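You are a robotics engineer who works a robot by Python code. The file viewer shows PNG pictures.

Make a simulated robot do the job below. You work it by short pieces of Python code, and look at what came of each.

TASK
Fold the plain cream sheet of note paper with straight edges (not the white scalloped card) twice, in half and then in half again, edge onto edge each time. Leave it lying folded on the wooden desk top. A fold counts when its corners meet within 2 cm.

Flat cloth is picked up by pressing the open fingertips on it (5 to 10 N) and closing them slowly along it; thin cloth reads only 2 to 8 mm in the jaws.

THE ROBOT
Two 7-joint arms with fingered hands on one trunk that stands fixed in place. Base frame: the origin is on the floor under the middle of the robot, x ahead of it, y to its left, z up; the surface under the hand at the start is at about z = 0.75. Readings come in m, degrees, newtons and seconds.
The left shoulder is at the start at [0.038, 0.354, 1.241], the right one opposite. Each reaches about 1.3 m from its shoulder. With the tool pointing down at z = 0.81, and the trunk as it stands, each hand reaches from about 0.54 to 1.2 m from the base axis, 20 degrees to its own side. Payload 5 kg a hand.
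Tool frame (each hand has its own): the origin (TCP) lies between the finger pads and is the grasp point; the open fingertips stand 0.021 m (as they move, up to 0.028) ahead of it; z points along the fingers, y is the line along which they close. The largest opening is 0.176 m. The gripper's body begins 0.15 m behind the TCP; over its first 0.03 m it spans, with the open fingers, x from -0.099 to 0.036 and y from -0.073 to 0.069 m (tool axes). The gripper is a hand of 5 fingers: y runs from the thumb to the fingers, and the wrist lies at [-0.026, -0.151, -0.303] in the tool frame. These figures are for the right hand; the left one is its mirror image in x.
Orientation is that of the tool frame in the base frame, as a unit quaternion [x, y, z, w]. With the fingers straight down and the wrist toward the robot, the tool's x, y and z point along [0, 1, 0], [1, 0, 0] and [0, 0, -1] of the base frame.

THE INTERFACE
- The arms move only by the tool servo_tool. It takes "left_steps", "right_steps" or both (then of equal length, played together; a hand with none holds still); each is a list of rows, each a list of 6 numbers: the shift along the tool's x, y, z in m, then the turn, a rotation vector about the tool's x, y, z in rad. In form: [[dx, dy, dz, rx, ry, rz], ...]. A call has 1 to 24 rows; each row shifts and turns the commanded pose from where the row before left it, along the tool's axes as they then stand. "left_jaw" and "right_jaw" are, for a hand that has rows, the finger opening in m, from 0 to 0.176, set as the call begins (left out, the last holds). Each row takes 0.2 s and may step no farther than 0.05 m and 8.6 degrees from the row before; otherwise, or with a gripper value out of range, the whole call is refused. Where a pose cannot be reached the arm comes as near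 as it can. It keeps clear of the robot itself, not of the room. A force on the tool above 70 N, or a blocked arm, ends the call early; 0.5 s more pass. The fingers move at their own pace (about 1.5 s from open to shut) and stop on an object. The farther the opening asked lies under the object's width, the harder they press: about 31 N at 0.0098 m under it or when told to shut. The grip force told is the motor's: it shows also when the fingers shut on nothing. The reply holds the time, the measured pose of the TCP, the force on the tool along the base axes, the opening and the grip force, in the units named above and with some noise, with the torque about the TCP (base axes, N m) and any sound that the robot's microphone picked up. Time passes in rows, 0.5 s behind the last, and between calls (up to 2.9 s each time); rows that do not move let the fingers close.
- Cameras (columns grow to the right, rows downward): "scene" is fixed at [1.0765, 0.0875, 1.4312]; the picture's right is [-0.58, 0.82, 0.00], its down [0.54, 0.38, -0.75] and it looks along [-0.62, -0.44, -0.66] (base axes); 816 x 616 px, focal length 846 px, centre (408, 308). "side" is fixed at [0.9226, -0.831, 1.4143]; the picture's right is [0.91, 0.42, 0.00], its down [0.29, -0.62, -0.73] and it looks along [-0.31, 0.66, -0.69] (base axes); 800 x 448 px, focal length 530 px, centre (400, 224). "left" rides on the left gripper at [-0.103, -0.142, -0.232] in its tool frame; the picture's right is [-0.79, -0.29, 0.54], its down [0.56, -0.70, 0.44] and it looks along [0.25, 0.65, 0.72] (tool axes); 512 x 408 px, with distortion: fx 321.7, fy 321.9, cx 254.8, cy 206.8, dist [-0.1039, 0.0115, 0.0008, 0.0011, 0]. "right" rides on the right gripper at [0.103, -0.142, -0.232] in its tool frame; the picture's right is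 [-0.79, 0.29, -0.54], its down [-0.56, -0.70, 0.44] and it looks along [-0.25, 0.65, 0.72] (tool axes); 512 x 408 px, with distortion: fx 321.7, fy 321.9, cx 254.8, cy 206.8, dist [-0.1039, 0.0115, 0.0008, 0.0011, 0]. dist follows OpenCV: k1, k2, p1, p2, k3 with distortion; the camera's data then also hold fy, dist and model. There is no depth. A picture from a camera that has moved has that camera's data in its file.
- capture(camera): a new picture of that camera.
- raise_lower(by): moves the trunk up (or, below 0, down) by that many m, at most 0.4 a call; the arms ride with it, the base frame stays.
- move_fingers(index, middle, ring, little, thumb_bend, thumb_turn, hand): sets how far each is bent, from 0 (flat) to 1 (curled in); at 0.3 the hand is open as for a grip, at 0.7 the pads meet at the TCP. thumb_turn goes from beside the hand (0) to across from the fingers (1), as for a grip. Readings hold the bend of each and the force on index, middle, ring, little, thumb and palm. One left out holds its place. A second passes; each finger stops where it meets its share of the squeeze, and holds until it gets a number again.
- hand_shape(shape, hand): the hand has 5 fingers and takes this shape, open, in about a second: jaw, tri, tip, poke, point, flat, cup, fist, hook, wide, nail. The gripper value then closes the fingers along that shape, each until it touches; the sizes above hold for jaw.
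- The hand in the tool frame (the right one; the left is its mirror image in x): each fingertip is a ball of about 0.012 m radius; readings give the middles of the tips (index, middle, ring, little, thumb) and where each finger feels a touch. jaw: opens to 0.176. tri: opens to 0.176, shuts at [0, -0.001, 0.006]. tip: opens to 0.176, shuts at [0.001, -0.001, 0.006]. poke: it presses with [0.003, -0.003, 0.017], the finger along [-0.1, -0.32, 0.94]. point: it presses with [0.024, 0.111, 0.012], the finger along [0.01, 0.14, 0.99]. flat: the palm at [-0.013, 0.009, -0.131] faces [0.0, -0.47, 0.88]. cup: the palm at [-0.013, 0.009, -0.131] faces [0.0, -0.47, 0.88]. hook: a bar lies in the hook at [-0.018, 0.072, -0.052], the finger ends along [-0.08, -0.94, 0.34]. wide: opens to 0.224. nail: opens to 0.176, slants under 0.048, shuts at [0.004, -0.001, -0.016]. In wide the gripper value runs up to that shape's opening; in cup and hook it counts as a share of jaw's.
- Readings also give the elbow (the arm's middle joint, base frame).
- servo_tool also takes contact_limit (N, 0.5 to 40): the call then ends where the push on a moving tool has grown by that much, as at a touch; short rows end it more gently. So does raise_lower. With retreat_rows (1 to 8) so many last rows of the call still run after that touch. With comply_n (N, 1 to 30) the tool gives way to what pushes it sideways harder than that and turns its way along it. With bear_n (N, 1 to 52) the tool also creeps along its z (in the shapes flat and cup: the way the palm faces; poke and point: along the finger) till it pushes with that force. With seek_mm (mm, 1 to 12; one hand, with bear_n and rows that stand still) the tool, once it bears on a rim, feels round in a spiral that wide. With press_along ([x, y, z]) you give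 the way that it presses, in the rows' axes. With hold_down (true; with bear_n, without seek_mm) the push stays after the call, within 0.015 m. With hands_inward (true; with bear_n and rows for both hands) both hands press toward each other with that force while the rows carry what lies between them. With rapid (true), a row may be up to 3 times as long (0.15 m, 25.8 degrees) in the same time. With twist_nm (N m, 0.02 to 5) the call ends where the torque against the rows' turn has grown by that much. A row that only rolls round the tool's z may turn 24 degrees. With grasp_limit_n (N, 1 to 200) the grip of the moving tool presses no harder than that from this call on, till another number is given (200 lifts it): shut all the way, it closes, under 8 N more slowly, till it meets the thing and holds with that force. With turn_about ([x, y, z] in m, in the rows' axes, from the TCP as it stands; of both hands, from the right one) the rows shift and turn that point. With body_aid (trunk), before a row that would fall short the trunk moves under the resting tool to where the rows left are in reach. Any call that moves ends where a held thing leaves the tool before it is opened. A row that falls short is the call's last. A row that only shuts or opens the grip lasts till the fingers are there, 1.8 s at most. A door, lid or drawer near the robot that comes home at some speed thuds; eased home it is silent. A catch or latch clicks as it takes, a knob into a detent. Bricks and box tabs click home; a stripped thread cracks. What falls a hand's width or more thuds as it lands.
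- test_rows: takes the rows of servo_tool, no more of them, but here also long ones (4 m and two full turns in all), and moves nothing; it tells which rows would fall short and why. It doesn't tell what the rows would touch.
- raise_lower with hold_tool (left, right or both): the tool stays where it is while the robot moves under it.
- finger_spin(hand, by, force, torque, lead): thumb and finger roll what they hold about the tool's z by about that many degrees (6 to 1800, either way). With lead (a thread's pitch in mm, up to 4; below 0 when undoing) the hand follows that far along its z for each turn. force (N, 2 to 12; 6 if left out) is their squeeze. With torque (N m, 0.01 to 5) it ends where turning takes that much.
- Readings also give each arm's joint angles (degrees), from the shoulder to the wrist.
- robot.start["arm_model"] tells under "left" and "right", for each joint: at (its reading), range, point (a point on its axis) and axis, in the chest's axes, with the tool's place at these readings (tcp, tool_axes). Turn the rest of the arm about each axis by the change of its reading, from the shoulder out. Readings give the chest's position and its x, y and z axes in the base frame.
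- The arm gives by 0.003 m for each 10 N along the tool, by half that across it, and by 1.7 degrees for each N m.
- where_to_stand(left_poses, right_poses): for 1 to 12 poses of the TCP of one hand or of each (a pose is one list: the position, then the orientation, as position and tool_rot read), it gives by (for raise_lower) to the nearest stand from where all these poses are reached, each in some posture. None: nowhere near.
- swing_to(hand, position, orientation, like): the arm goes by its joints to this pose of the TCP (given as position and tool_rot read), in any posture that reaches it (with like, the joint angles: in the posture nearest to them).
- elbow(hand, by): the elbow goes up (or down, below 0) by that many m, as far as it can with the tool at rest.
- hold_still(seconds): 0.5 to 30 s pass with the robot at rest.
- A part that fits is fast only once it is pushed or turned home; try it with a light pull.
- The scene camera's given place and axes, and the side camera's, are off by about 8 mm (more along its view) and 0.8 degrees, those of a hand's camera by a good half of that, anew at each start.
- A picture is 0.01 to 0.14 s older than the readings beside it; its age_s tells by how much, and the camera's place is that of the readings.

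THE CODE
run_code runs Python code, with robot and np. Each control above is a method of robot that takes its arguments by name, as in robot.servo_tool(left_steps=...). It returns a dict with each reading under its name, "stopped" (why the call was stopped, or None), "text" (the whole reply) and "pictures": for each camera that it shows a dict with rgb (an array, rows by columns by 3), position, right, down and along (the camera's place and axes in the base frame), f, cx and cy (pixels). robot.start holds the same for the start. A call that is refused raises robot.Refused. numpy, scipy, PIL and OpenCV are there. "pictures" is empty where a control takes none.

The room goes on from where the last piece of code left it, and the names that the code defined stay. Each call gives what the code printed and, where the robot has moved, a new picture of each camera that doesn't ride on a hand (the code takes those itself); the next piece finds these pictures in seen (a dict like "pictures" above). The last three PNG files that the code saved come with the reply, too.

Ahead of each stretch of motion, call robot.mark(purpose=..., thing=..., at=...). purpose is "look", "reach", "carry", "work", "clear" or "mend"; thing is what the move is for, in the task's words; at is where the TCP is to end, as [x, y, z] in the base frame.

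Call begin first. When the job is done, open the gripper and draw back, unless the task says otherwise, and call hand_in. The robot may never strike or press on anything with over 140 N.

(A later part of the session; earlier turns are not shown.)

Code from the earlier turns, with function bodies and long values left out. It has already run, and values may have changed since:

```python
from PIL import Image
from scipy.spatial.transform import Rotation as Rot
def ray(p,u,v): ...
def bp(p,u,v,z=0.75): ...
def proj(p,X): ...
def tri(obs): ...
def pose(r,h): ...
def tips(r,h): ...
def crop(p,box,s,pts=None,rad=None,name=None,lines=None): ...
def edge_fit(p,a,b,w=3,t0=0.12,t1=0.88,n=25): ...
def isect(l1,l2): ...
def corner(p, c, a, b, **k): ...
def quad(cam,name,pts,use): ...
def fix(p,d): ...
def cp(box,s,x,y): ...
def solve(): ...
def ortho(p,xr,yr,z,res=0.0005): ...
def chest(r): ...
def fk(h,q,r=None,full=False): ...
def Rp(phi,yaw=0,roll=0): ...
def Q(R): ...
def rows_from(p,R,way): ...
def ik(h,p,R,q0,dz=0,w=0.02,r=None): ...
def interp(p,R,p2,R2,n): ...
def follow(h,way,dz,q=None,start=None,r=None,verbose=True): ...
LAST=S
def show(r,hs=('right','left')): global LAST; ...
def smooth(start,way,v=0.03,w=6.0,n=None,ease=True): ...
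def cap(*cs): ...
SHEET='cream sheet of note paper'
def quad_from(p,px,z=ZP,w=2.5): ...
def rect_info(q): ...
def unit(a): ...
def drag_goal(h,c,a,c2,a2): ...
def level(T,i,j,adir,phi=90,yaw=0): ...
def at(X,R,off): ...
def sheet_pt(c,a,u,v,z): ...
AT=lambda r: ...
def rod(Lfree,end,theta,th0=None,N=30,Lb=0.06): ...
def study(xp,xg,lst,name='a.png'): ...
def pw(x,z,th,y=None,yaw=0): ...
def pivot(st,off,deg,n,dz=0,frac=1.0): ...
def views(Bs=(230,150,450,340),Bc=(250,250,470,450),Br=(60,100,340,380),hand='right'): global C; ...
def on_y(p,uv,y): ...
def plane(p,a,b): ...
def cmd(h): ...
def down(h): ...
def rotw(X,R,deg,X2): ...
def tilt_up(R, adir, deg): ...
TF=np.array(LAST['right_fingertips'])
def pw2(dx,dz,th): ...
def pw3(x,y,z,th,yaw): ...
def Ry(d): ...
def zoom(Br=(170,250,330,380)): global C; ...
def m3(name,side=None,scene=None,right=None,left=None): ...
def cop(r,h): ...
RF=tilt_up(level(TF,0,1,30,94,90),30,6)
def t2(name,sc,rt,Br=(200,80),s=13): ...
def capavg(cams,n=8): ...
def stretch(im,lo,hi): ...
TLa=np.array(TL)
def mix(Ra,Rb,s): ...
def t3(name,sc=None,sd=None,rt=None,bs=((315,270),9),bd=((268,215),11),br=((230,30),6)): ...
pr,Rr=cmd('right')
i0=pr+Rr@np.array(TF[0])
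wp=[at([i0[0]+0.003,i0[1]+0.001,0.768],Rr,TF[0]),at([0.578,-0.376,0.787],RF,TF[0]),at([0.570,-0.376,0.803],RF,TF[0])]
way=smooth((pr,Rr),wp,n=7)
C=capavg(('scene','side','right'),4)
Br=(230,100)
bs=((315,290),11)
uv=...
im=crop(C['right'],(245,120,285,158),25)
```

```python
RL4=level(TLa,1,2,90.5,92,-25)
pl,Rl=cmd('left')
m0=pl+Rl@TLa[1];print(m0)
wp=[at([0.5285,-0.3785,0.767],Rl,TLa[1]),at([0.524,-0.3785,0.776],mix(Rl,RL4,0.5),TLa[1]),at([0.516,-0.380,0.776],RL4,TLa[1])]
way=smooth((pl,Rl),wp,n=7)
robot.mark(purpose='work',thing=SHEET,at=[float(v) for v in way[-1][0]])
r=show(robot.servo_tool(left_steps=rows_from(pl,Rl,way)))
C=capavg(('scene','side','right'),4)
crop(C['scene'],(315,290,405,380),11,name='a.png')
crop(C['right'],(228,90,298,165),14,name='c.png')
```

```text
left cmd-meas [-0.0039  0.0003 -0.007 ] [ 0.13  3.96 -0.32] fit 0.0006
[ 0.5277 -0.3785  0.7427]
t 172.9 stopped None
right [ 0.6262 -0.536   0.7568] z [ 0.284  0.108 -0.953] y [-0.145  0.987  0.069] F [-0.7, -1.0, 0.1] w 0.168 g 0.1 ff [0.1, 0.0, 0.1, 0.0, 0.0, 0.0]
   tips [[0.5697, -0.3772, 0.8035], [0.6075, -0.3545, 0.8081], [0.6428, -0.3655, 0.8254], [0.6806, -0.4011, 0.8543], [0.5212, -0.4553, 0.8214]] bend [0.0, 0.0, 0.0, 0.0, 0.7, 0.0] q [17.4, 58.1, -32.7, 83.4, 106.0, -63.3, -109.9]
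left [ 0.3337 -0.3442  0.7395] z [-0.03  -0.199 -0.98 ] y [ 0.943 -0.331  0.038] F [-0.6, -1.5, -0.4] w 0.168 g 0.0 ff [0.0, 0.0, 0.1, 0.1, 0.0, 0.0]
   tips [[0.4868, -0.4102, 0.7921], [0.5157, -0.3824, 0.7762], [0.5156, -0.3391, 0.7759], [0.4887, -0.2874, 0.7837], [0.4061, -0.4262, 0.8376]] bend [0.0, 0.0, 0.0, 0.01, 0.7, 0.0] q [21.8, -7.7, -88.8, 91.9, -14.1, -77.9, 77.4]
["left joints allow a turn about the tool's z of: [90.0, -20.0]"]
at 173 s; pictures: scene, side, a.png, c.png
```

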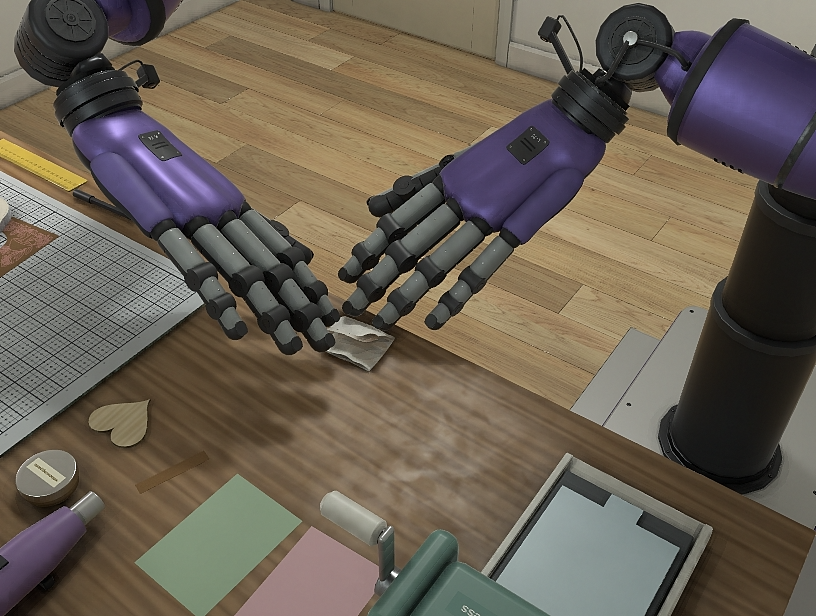

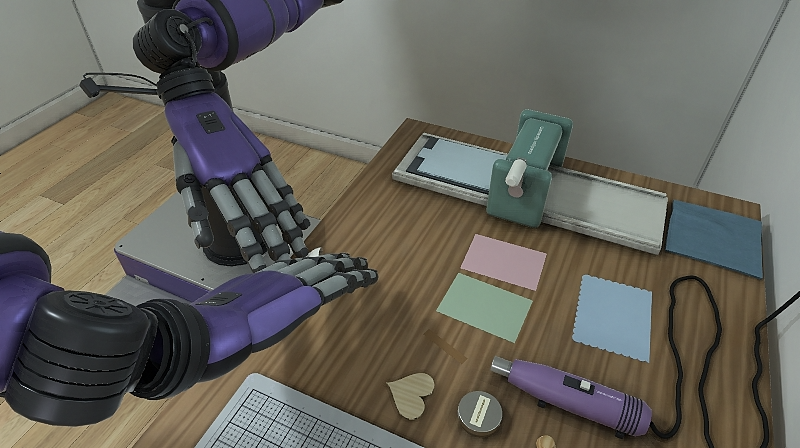

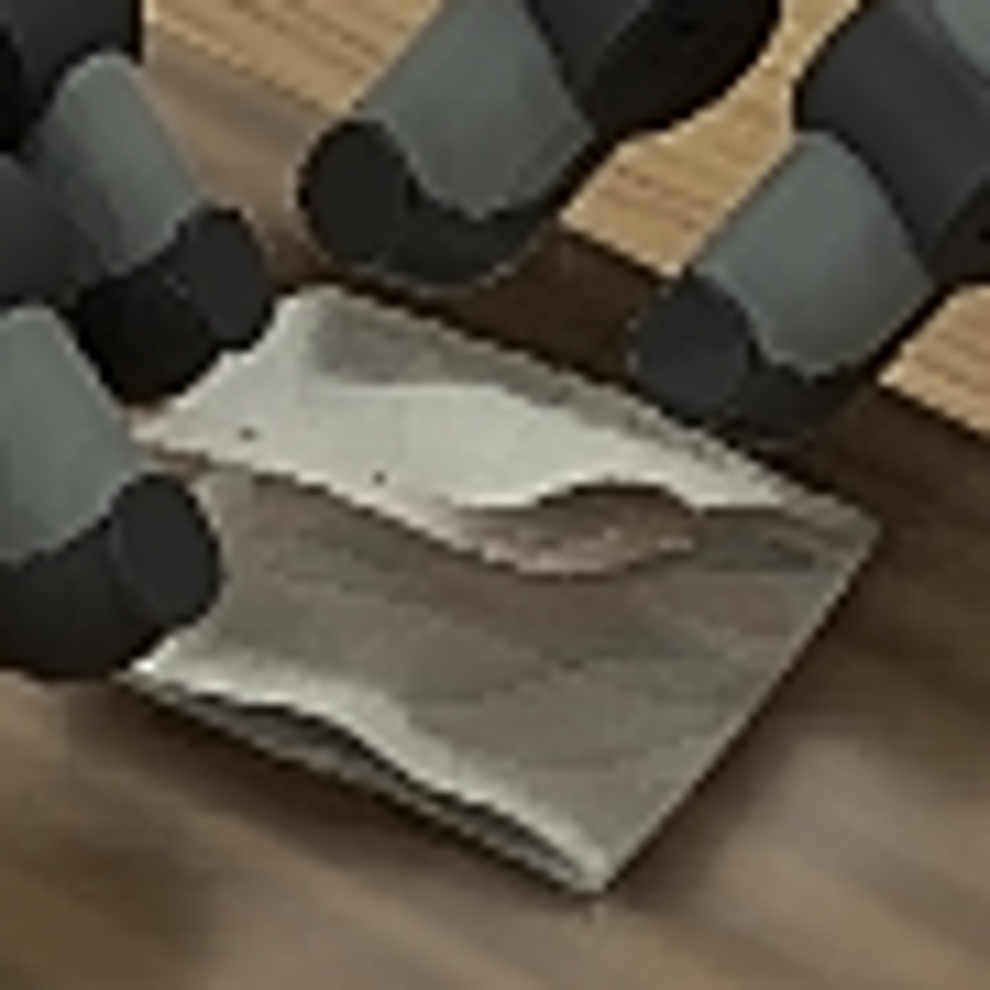

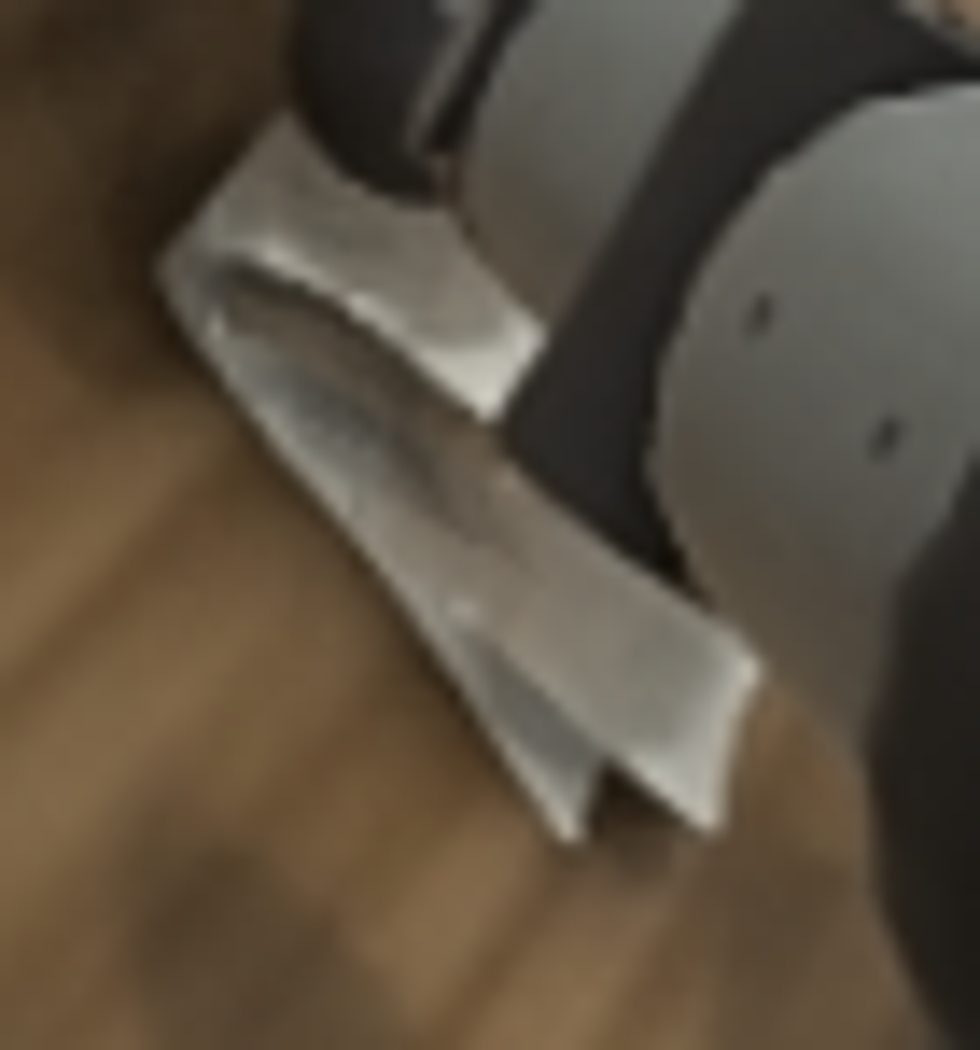

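```python
im=crop(C['side'],(295,238,335,268),24);Image.fromarray(im).save('a.png')
br=((228,90),14)
print('noseR',bp(C['right'],*cp(*br,155,275),0.752),'c1',bp(C['right'],*cp(*br,572,843),0.751))
for nm,uv in [('noseL',(882,525)),('lowL',(598,897))]:
    print(nm,bp(C['scene'],*cp(*bs,*uv),0.752).round(4))
nR=np.array([0.5155,-0.391,0.752]);nL=bp(C['scene'],*cp(*bs,882,525),0.752)
for nm,uv,n0 in [('flapL',(698,530),nL),('flapR',(135,435),nR)]:
    for z in (0.765,0.77,0.775,0.78,0.785):
        X=bp(C['scene'],*cp(*bs,*uv),z);print(nm,X.round(4),np.linalg.norm(X-n0).round(4))
```

```text
noseR [ 0.5175 -0.3923  0.752 ] c1 [ 0.5751 -0.3853  0.751 ]
noseL [ 0.5108 -0.3273  0.752 ]
lowL [ 0.5719 -0.3187  0.752 ]
flapL [ 0.5335 -0.3345  0.765 ] 0.0271
flapL [ 0.5376 -0.3313  0.77  ] 0.0325
flapL [ 0.5417 -0.3281  0.775 ] 0.0386
flapL [ 0.5458 -0.3249  0.78  ] 0.0449
flapL [ 0.5499 -0.3217  0.785 ] 0.0515
flapR [ 0.5565 -0.3912  0.765 ] 0.043
flapR [ 0.5604 -0.3876  0.77  ] 0.0485
flapR [ 0.5643 -0.384   0.775 ] 0.0544
flapR [ 0.5683 -0.3804  0.78  ] 0.0607
flapR [ 0.5722 -0.3768  0.785 ] 0.0672
at 173 s; pictures: a.png
```

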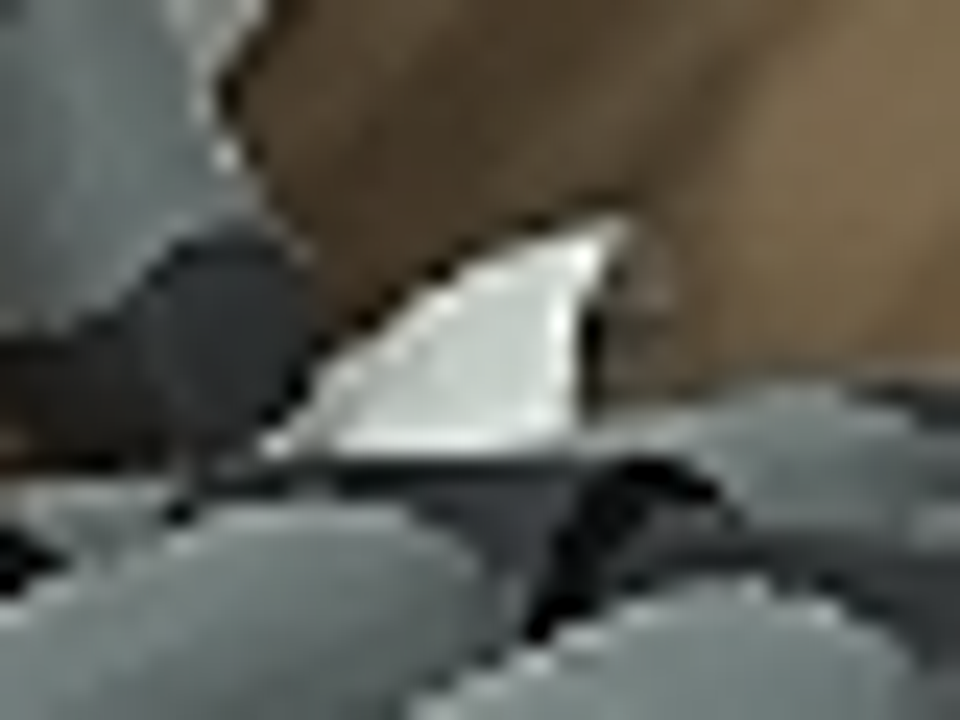

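```python
def loaded(pose_,F,k=(np.array([-0.00039,0.00003,-0.00070]),np.array([0,0.396,0]))):
    p,R=pose_
    return (p+k[0]*F,Rot.from_rotvec(np.radians(k[1]*F)).as_matrix()@R)
pl,Rl=cmd('left')
RL5=level(TLa,1,2,95,92,-20)
P0=at([0.5178,-0.3705,0.7625],RL5,TLa[1]);print((P0[0]+TLa@RL5.T).round(4))
way=smooth((pl,Rl),[at([0.5165,-0.3715,0.772],RL5,TLa[1]),P0],n=5)
way+=[loaded(P0,F) for F in (3,8,14,20,24,24,24)]
rows=rows_from(pl,Rl,way)
t=robot.test_rows(left_steps=rows)['text'];print(t[:300])
if t.startswith('every'):
    robot.mark(purpose='work',thing=SHEET,at=[float(v) for v in P0[0]])
    r=show(robot.servo_tool(left_steps=rows))
    print(cop(LAST,'left'))
    C=capavg(('scene','side','right'),3)
    crop(C['scene'],(315,290,405,380),11,name='a.png')
    crop(C['right'],(228,90,298,165),14,name='c.png')
```

```text
left cmd-meas [ 0.0007  0.0001 -0.0003] [-0.33 -0.04  0.34] fit 0.0004
[[ 0.4916 -0.4015  0.7783]
 [ 0.5178 -0.3705  0.7625]
 [ 0.5142 -0.3296  0.7625]
 [ 0.4836 -0.2787  0.7688]
 [ 0.4125 -0.4236  0.8245]]
every row is in reach
left fingertips at the last pose, as now bent (base frame): [[0.488, -0.401, 0.735], [0.513, -0.37, 0.715], [0.509, -0.328, 0.715], [0.48, -0.278, 0.728], [0.418, -0.422, 0.793]]
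t 175.7 stopped None
right [ 0.6261 -0.5358  0.7571] z [ 0.286  0.109 -0.952] y [-0.147  0.987  0.069] F [0.0, -0.8, 1.0] w 0.168 g 0.1 ff [0.0, 0.0, 0.0, 0.0, 0.0, 0.1]
   tips [[0.5692, -0.3771, 0.8036], [0.6069, -0.3543, 0.8083], [0.6422, -0.3653, 0.8257], [0.68, -0.4008, 0.8547], [0.5208, -0.4553, 0.8215]] bend [0.0, 0.0, 0.0, 0.0, 0.7, 0.0] q [17.4, 58.1, -32.7, 83.3, 106.0, -63.4, -110.0]
left [ 0.32   -0.3517  0.7246] z [-0.063 -0.227 -0.972] y [ 0.968 -0.252 -0.004] F [8.4, 1.5, 31.7] w 0.168 g 0.1 ff [0.0, 0.5, 0.4, 0.0, 0.0, 0.0]
   tips [[0.4805, -0.4036, 0.7706], [0.5145, -0.3725, 0.7609], [0.5093, -0.331, 0.761], [0.4719, -0.2813, 0.7592], [0.4037, -0.4248, 0.8206]] bend [0.0, 0.0, 0.0, 0.01, 0.7, 0.0] q [22.8, -9.0, -91.3, 89.4, -12.6, -79.0, 85.3]
["left joints allow a turn about the tool's z of: [70.0, -20.0]"]
[ 0.5159 -0.3501]
at 177 s; pictures: scene, side, a.png, c.png
```

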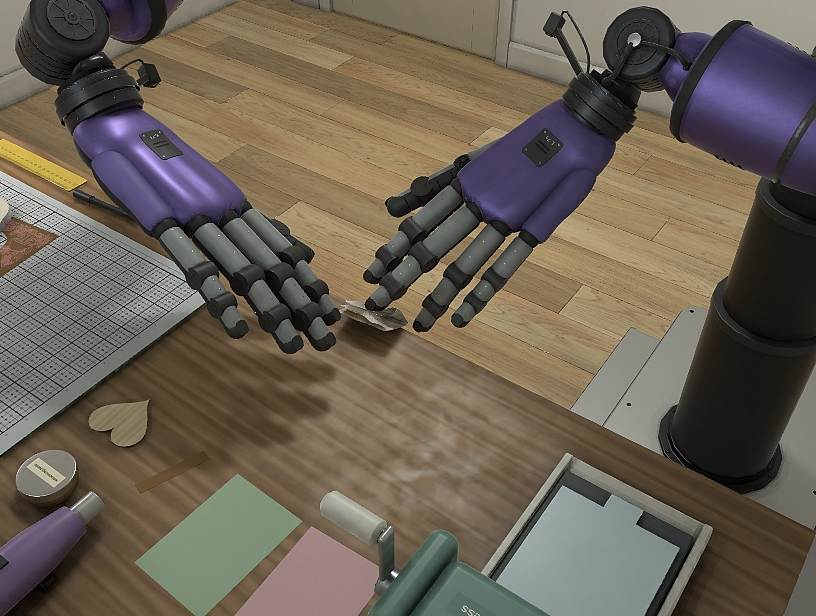

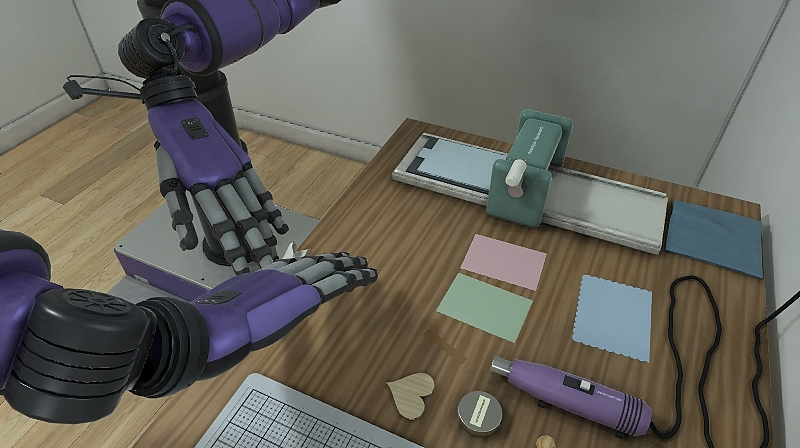

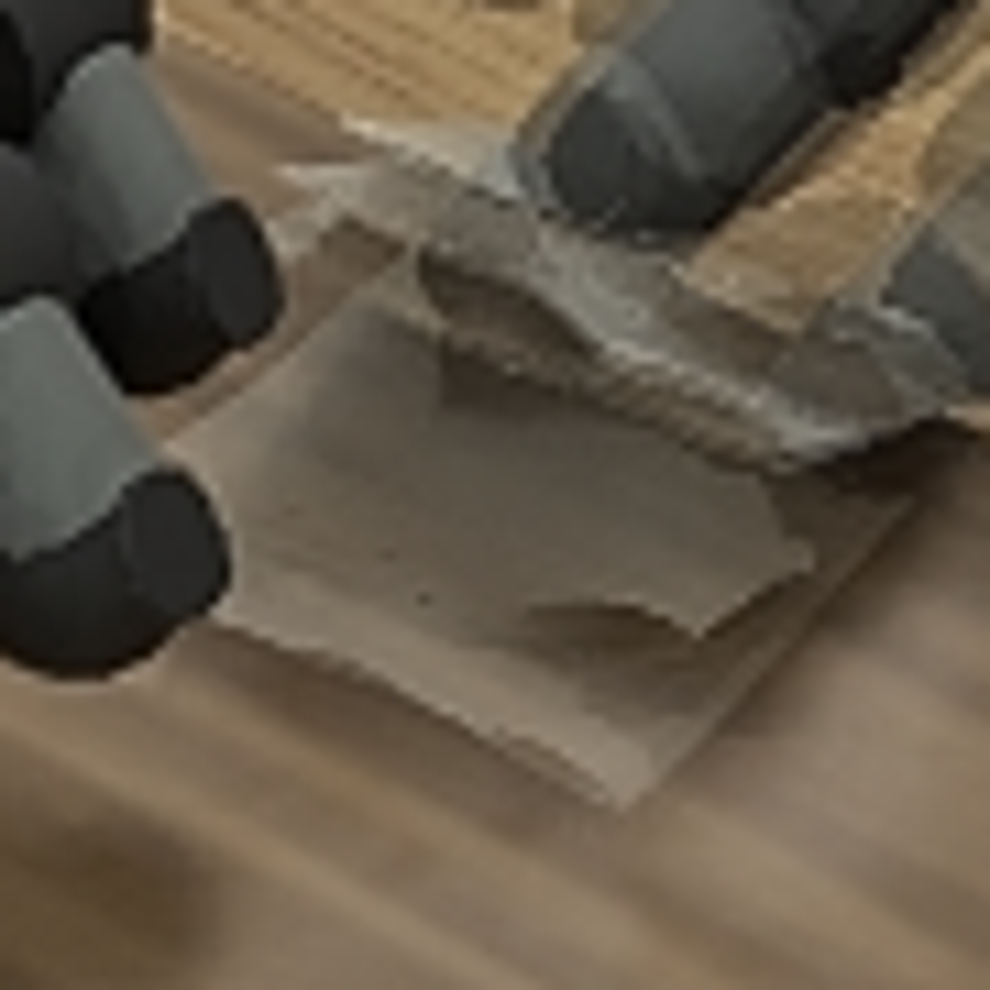

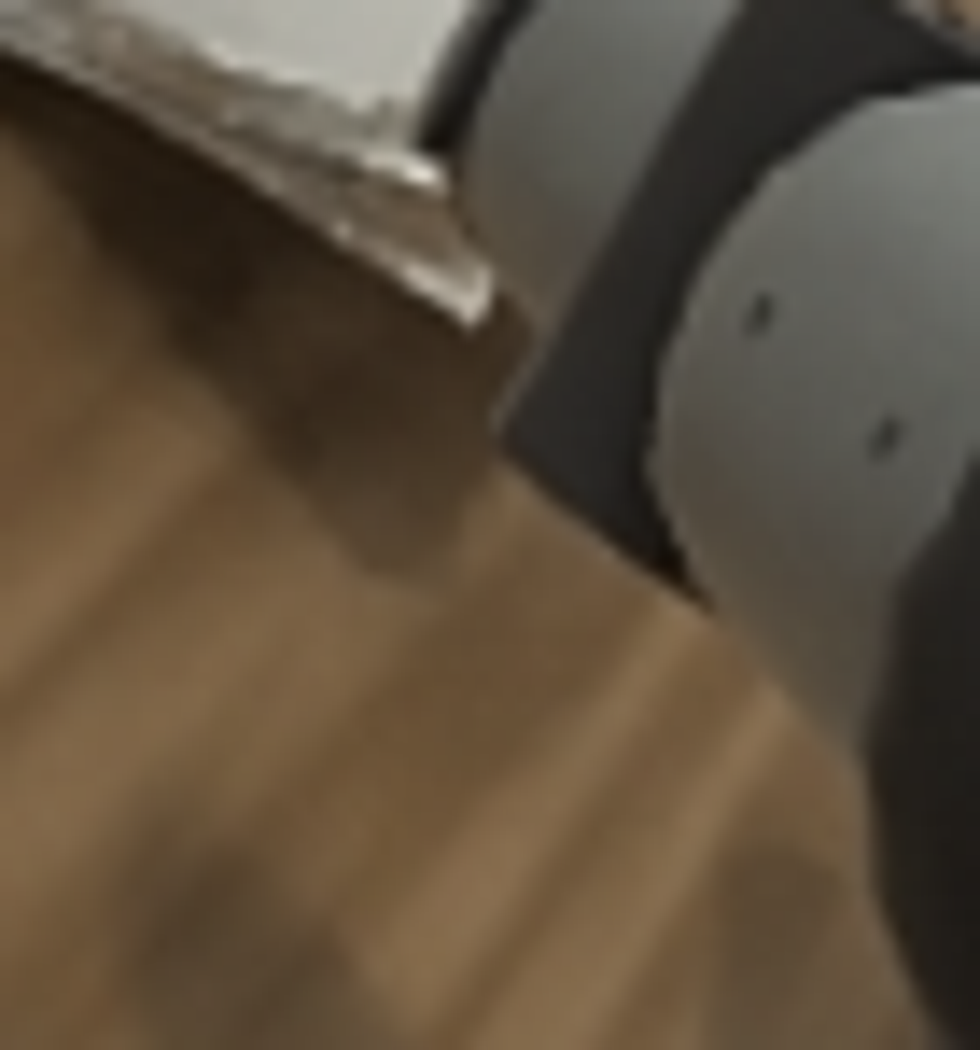

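```python
r=robot.capture(camera='scene')
print([k for k in r.keys()]);print(r['text'][:1500])
C=cap('scene','side','right','left')
crop(C['scene'],(330,260,480,360),7,name='a.png')
crop(C['side'],(220,200,340,290),9,name='b.png')
crop(C['right'],(170,30,300,140),8,name='c.png')
```

```text
['stopped', 'text', 'taken', 'pictures']
taken
at 177 s; pictures: a.png, b.png, c.png
```

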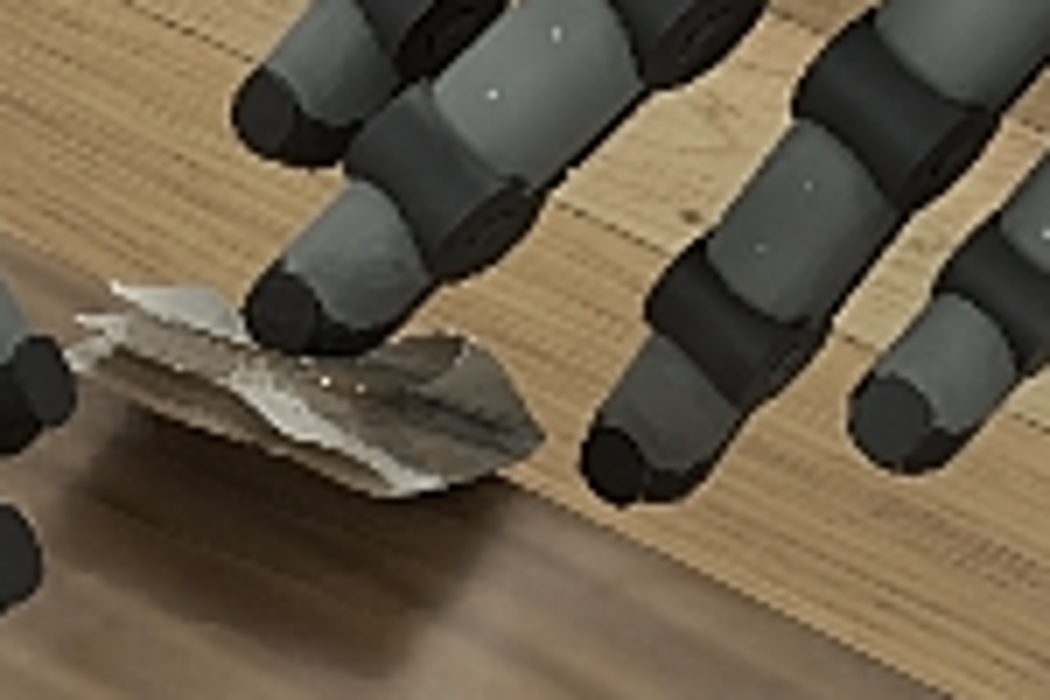

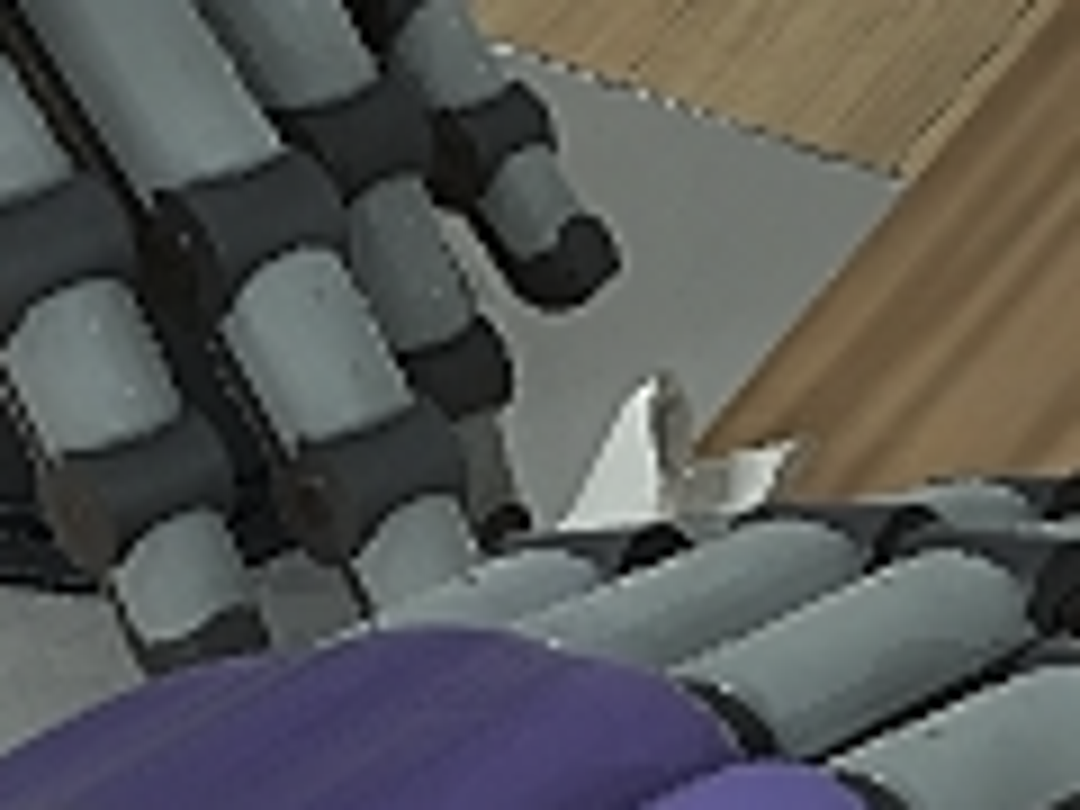

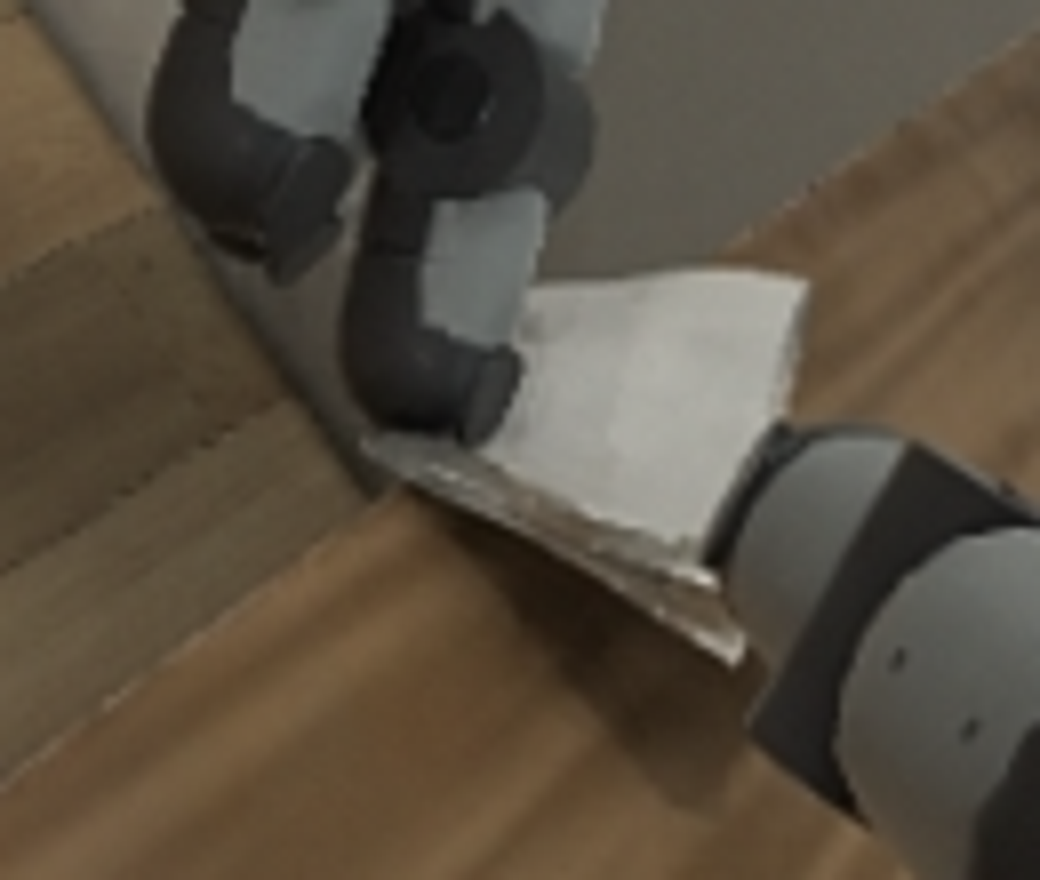

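```python
def tool_from_cam(h,n=6):
    sx=-1 if h=='left' else 1
    cpos=np.array([sx*0.103,-0.142,-0.232])
    if h=='left': A=np.array([[-0.79,-0.29,0.54],[0.56,-0.70,0.44],[0.25,0.65,0.72]]).T
    else: A=np.array([[-0.79,0.29,-0.54],[-0.56,-0.70,0.44],[-0.25,0.65,0.72]]).T
    ps=[robot.capture(camera=h)['pictures'][h] for _ in range(n)]
    W=np.mean([np.array([p['right'],p['down'],p['along']]).T for p in ps],0);o=np.mean([p['position'] for p in ps],0)
    R=Rot.align_vectors(W.T,A.T)[0].as_matrix()
    return o-R@cpos,R
p,R=tool_from_cam('right');print('check right',p.round(4),(p+np.array(TF)[:2]@R.T).round(4))
p,R=tool_from_cam('left');print('left',p.round(4),R[:,2].round(3),R[:,1].round(3));print((p+TLa@R.T).round(4))
bs_=((330,260),7);bd_=((220,200),9);br_=((170,30),8)
def t4(n,sc=None,sd=None,rt=None): return t3(n,sc,sd,rt,bs_,bd_,br_)
t4('middle nail',(283,312),None,(495,395))
t4('index nail',(265,118),None,(310,205))
t4('flapL',(468,338),(655,372))
t4('flapL r',(468,338),None,(810,278))
t4('lowL',(395,497),(800,441))
t4('c1',(68,368),None,(733,666))
t4('c2',(78,320),None,(733,666))
t4('flapR',(112,285),None,(718,580))
print('noseL ray',[bp(C['scene'],*cp(*bs_,547,435),z).round(4) for z in (0.735,0.74,0.745,0.75)])
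print('noseR ray',[bp(C['right'],*cp(*br_,362,442),z).round(4) for z in (0.74,0.745,0.75)])
print('desk edge',bp(C['right'],*cp(*br_,400,487),0.75),bp(C['right'],*cp(*br_,0,785),0.75),bp(C['scene'],*cp(*bs_,510,478),0.75),bp(C['scene'],*cp(*bs_,900,690),0.75))
print(robot.test_rows(left_steps=[[0]*6])['text'])
```

```text
check right [ 0.6272 -0.5352  0.7575] [[ 0.5706 -0.3755  0.8042]
 [ 0.6076 -0.3543  0.8088]]
left [ 0.2846 -0.355   0.7217] [-0.089 -0.259 -0.962] [ 0.967 -0.253 -0.021]
[[ 0.446  -0.4055  0.7647]
 [ 0.4708 -0.3754  0.7452]
 [ 0.4671 -0.3345  0.7433]
 [ 0.4368 -0.2834  0.7491]
 [ 0.3708 -0.425   0.8178]]
middle nail [ 0.4878 -0.3808  0.7597] [0. 0.]
index nail [ 0.4566 -0.4087  0.7679] [0.0005 0.0005]
flapL [ 0.499  -0.3329  0.7874] [0.0006 0.0006]
flapL r [ 0.4998 -0.3327  0.7875] [0.0001 0.0001]
lowL [ 0.5258 -0.3278  0.7753] [0.0011 0.0011]
c1 [ 0.5331 -0.3917  0.7734] [0.0007 0.0007]
c2 [ 0.5297 -0.3952  0.7772] [0.0039 0.0039]
flapR [ 0.5206 -0.3936  0.7804] [0.0025 0.0025]
noseL ray [array([ 0.465, -0.341,  0.735]), array([ 0.4694, -0.338 ,  0.74  ]), array([ 0.4739, -0.3349,  0.745 ]), array([ 0.4783, -0.3318,  0.75  ])]
noseR ray [array([ 0.4827, -0.3834,  0.74  ]), array([ 0.4828, -0.3918,  0.745 ]), array([ 0.4829, -0.4003,  0.75  ])]
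desk edge [ 0.4903 -0.3987  0.75  ] [ 0.4902 -0.4983  0.75  ] [ 0.4907 -0.3306  0.75  ] [ 0.4947 -0.2495  0.75  ]
every row is in reach
left fingertips at the last pose, as now bent (base frame): [[0.488, -0.401, 0.735], [0.52, -0.373, 0.723], [0.487, -0.326, 0.699], [0.48, -0.278, 0.728], [0.418, -0.422, 0.793]]
at 177 s; pictures: scene, side
```

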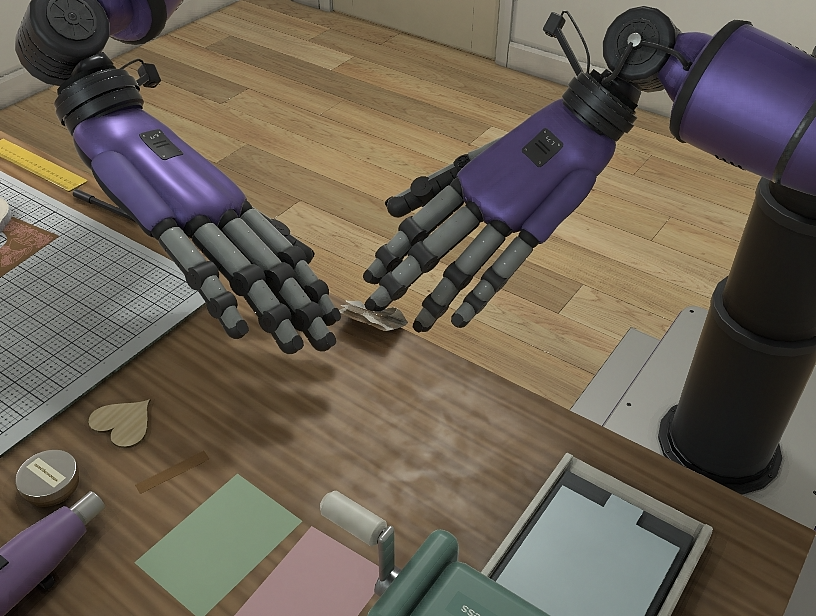

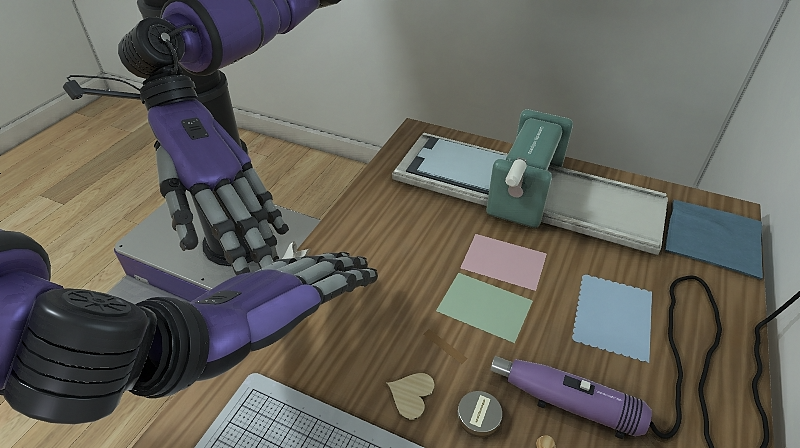

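```python
pa,Ra=tool_from_cam('left',10)
pc,Rc=loaded(P0,24)
W=np.array([[0.488,-0.401,0.735],[0.52,-0.373,0.723],[0.487,-0.326,0.699],[0.48,-0.278,0.728],[0.418,-0.422,0.793]])
Tn=(W-pc)@Rc;print('tips in tool now',Tn.round(4),'flat',TLa.round(4))
A=pa+Tn@Ra.T;print('actual tips',A.round(4))
print('cmd',pc,'act',pa,'rot act-cmd',np.degrees(Rot.from_matrix(Ra@Rc.T).as_rotvec()).round(2))
t4('ring nail',(612,463),(505,525))
t4('little nail',(890,413),(592,250))
t4('mid pad',(335,300),None,(410,362))
crop(C['scene'],(330,260,480,360),7,pts=A,rad=0.012,name='a.png')
crop(C['right'],(170,30,300,140),8,pts=A,rad=0.012,name='b.png')
crop(C['left'],(0,0,512,408),2,pts=A,name='c.png')
```

```text
tips in tool now [[-0.0208  0.1674 -0.0426]
 [ 0.0156  0.1924 -0.0425]
 [ 0.0586  0.1516 -0.0233]
 [ 0.0953  0.1291 -0.0599]
 [-0.0702  0.0986 -0.0818]] flat [[-0.0204  0.168  -0.0426]
 [ 0.0189  0.1848 -0.0339]
 [ 0.0566  0.1709 -0.0423]
 [ 0.0955  0.1286 -0.0585]
 [-0.071   0.0991 -0.082 ]]
actual tips [[ 0.4453 -0.4057  0.7648]
 [ 0.4781 -0.3781  0.7542]
 [ 0.4472 -0.3327  0.7249]
 [ 0.4374 -0.2833  0.7505]
 [ 0.3705 -0.4242  0.8174]]
cmd [ 0.3245 -0.3474  0.7091] act [ 0.2846 -0.355   0.7217] rot act-cmd [-3.07 -5.12  0.38]
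ring nail [ 0.4549 -0.3333  0.7262] [0.0012 0.0012]
little nail [ 0.446  -0.2836  0.7561] [0.0007 0.0007]
mid pad [ 0.4763 -0.38    0.7526] [0.0019 0.0019]
at 177 s; pictures: a.png, b.png, c.png
```

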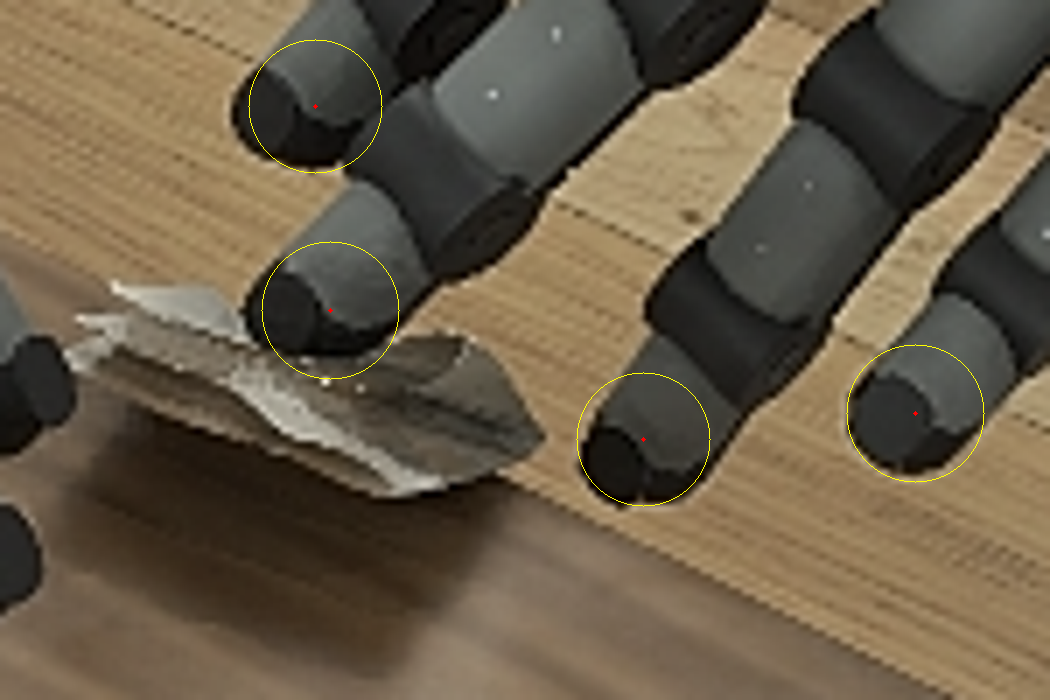

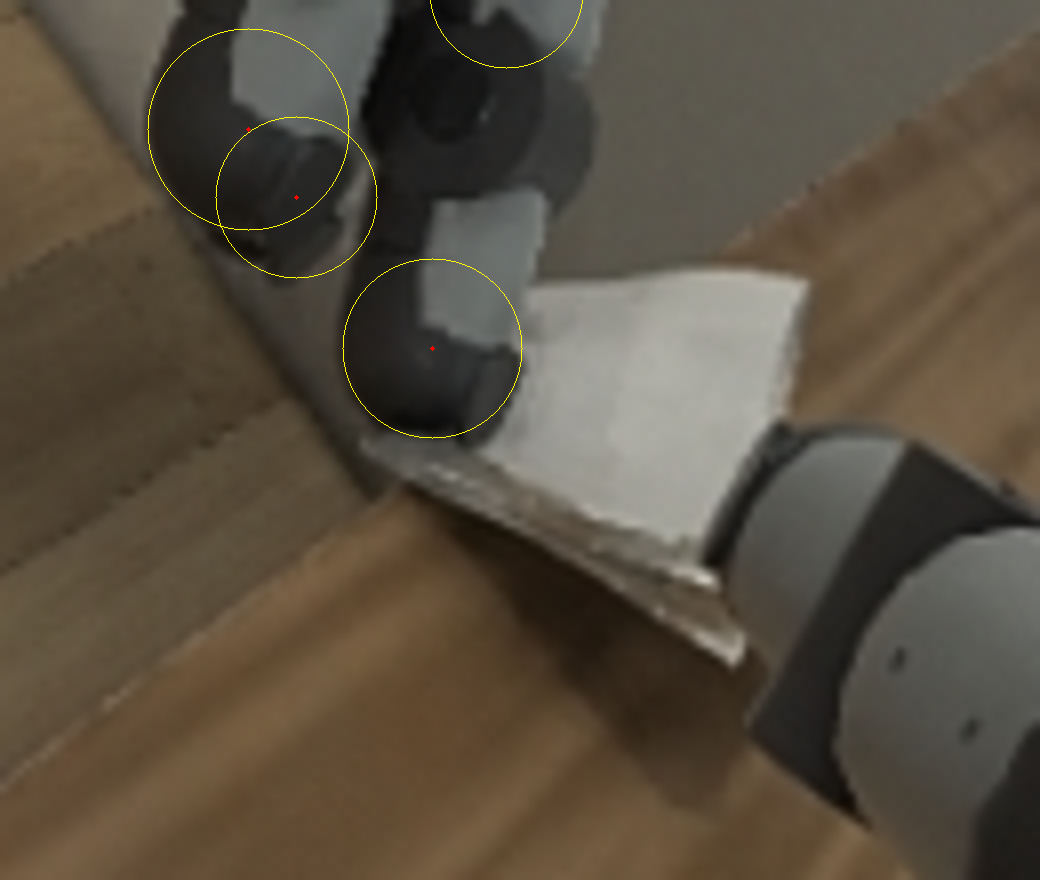

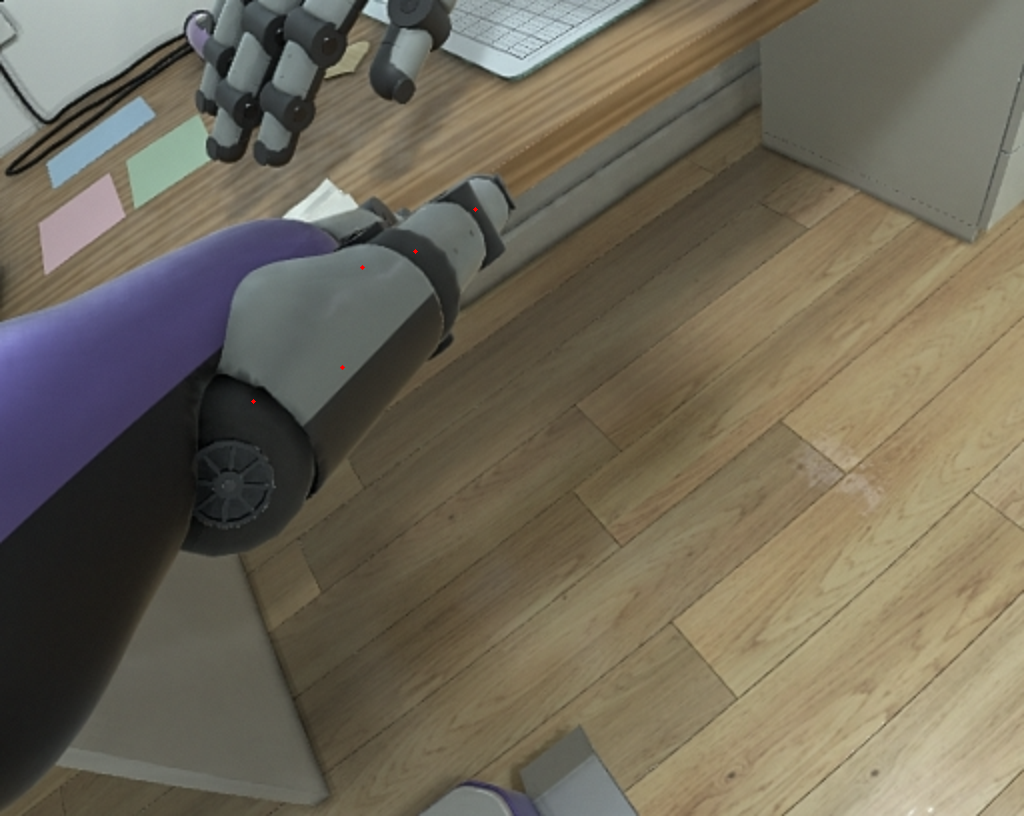

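```python
way=[at([0.496,-0.375,0.746],mix(Rc,Ra,0.7),TLa[1]),
     at([0.484,-0.378,0.761],Ra,TLa[1]),
     at([0.481,-0.378,0.772],Ra,TLa[1]),
     at([0.479,-0.378,0.786],Ra,TLa[1]),
     at([0.478,-0.378,0.800],mix(Ra,RL5,0.3),TLa[1]),
     at([0.480,-0.378,0.810],mix(Ra,RL5,0.6),TLa[1])]
rows=rows_from(pc,Rc,way);print(np.linalg.norm(np.array(rows)[:,:3],axis=1).round(3),np.degrees(np.linalg.norm(np.array(rows)[:,3:],axis=1)).round(1))
t=robot.test_rows(left_steps=rows)['text'];print(t[:400])
```

```text
[0.025 0.015 0.011 0.014 0.01  0.007] [4.2 1.8 0.  0.  1.6 1.6]
every row is in reach
left fingertips at the last pose, as now bent (base frame): [[0.454, -0.409, 0.828], [0.488, -0.382, 0.82], [0.458, -0.335, 0.79], [0.447, -0.286, 0.817], [0.377, -0.43, 0.876]]
at 177 s; pictures: scene, side
```

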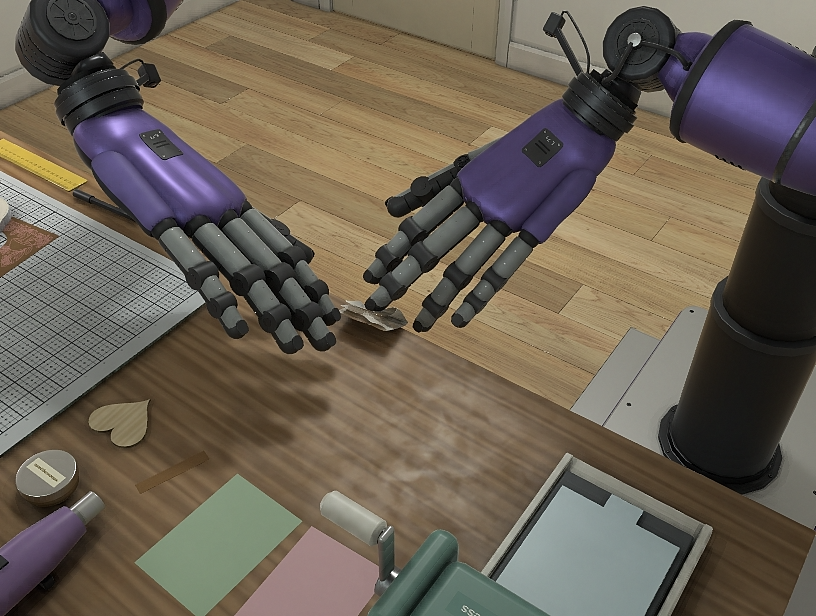

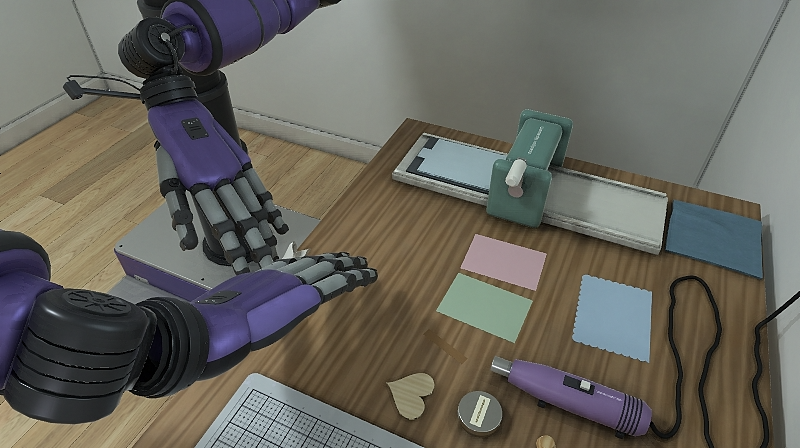

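```python
robot.mark(purpose='mend',thing=SHEET,at=[float(v) for v in way[-1][0]])
r=show(robot.servo_tool(left_steps=rows))
print(r['text'][-600:])
C=cap('scene','side','right','left')
crop(C['scene'],(310,260,460,380),7,name='a.png')
crop(C['side'],(220,200,340,290),9,name='b.png')
crop(C['right'],(170,40,310,170),8,name='c.png')
```

```text
t 178.5 stopped None
right [ 0.6263 -0.5362  0.7566] z [ 0.285  0.11  -0.952] y [-0.146  0.987  0.071] F [0.5, 0.5, 0.1] w 0.168 g 0.0 ff [0.0, 0.1, 0.0, 0.0, 0.1, 0.0]
   tips [[0.5696, -0.3775, 0.8035], [0.6074, -0.3548, 0.8082], [0.6427, -0.3658, 0.8256], [0.6805, -0.4015, 0.8544], [0.5212, -0.4556, 0.8212]] bend [0.0, 0.0, 0.0, 0.0, 0.7, 0.0] q [17.4, 58.2, -32.7, 83.4, 106.0, -63.4, -109.9]
left [ 0.295  -0.3559  0.7789] z [-0.05  -0.219 -0.974] y [ 0.966 -0.257  0.008] F [-0.6, -0.1, -0.5] w 0.168 g 0.0 ff [0.0, 0.0, 0.1, 0.0, 0.1, 0.0]
   tips [[0.4545, -0.4091, 0.8268], [0.4809, -0.3781, 0.8093], [0.4762, -0.3369, 0.8081], [0.4467, -0.2867, 0.8163], [0.3769, -0.4303, 0.8755]] bend [0.0, 0.0, 0.0, 0.01, 0.7, 0.0] q [22.3, -10.4, -91.7, 95.1, -13.6, -86.1, 83.5]
["left joints allow a turn about the tool's z of: [100.0, -20.0]"]
_shape: flat
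right_bend: [0.0, 0.0, 0.0, 0.0, 0.7, 0.0]
right_finger forces: [0.0, 0.1, 0.0, 0.0, 0.1, 0.0]
right_fingertips: [[0.0209, 0.1682, -0.0433], [-0.019, 0.1854, -0.0345], [-0.0563, 0.1706, -0.0422], [-0.0964, 0.132, -0.0628], [0.0708, 0.0994, -0.0826]]
right_joint angles: [17.4, 58.2, -32.7, 83.4, 106.0, -63.4, -109.9]
right_elbow: [0.1321, -0.7688, 1.1834]
left joints allow a turn about the tool's z of: [100.0, -20.0]
trunk travel left (down, up): [-0.601, 0.2]
chest position: [0.0222, -0.0007, 1.4436]
chest axes: [[0.9997, 0.0, -0.023], [0.0, 1.0, 0.0004], [0.023, -0.0004, 0.9997]]
at 179 s; pictures: scene, side, a.png, b.png, c.png
```

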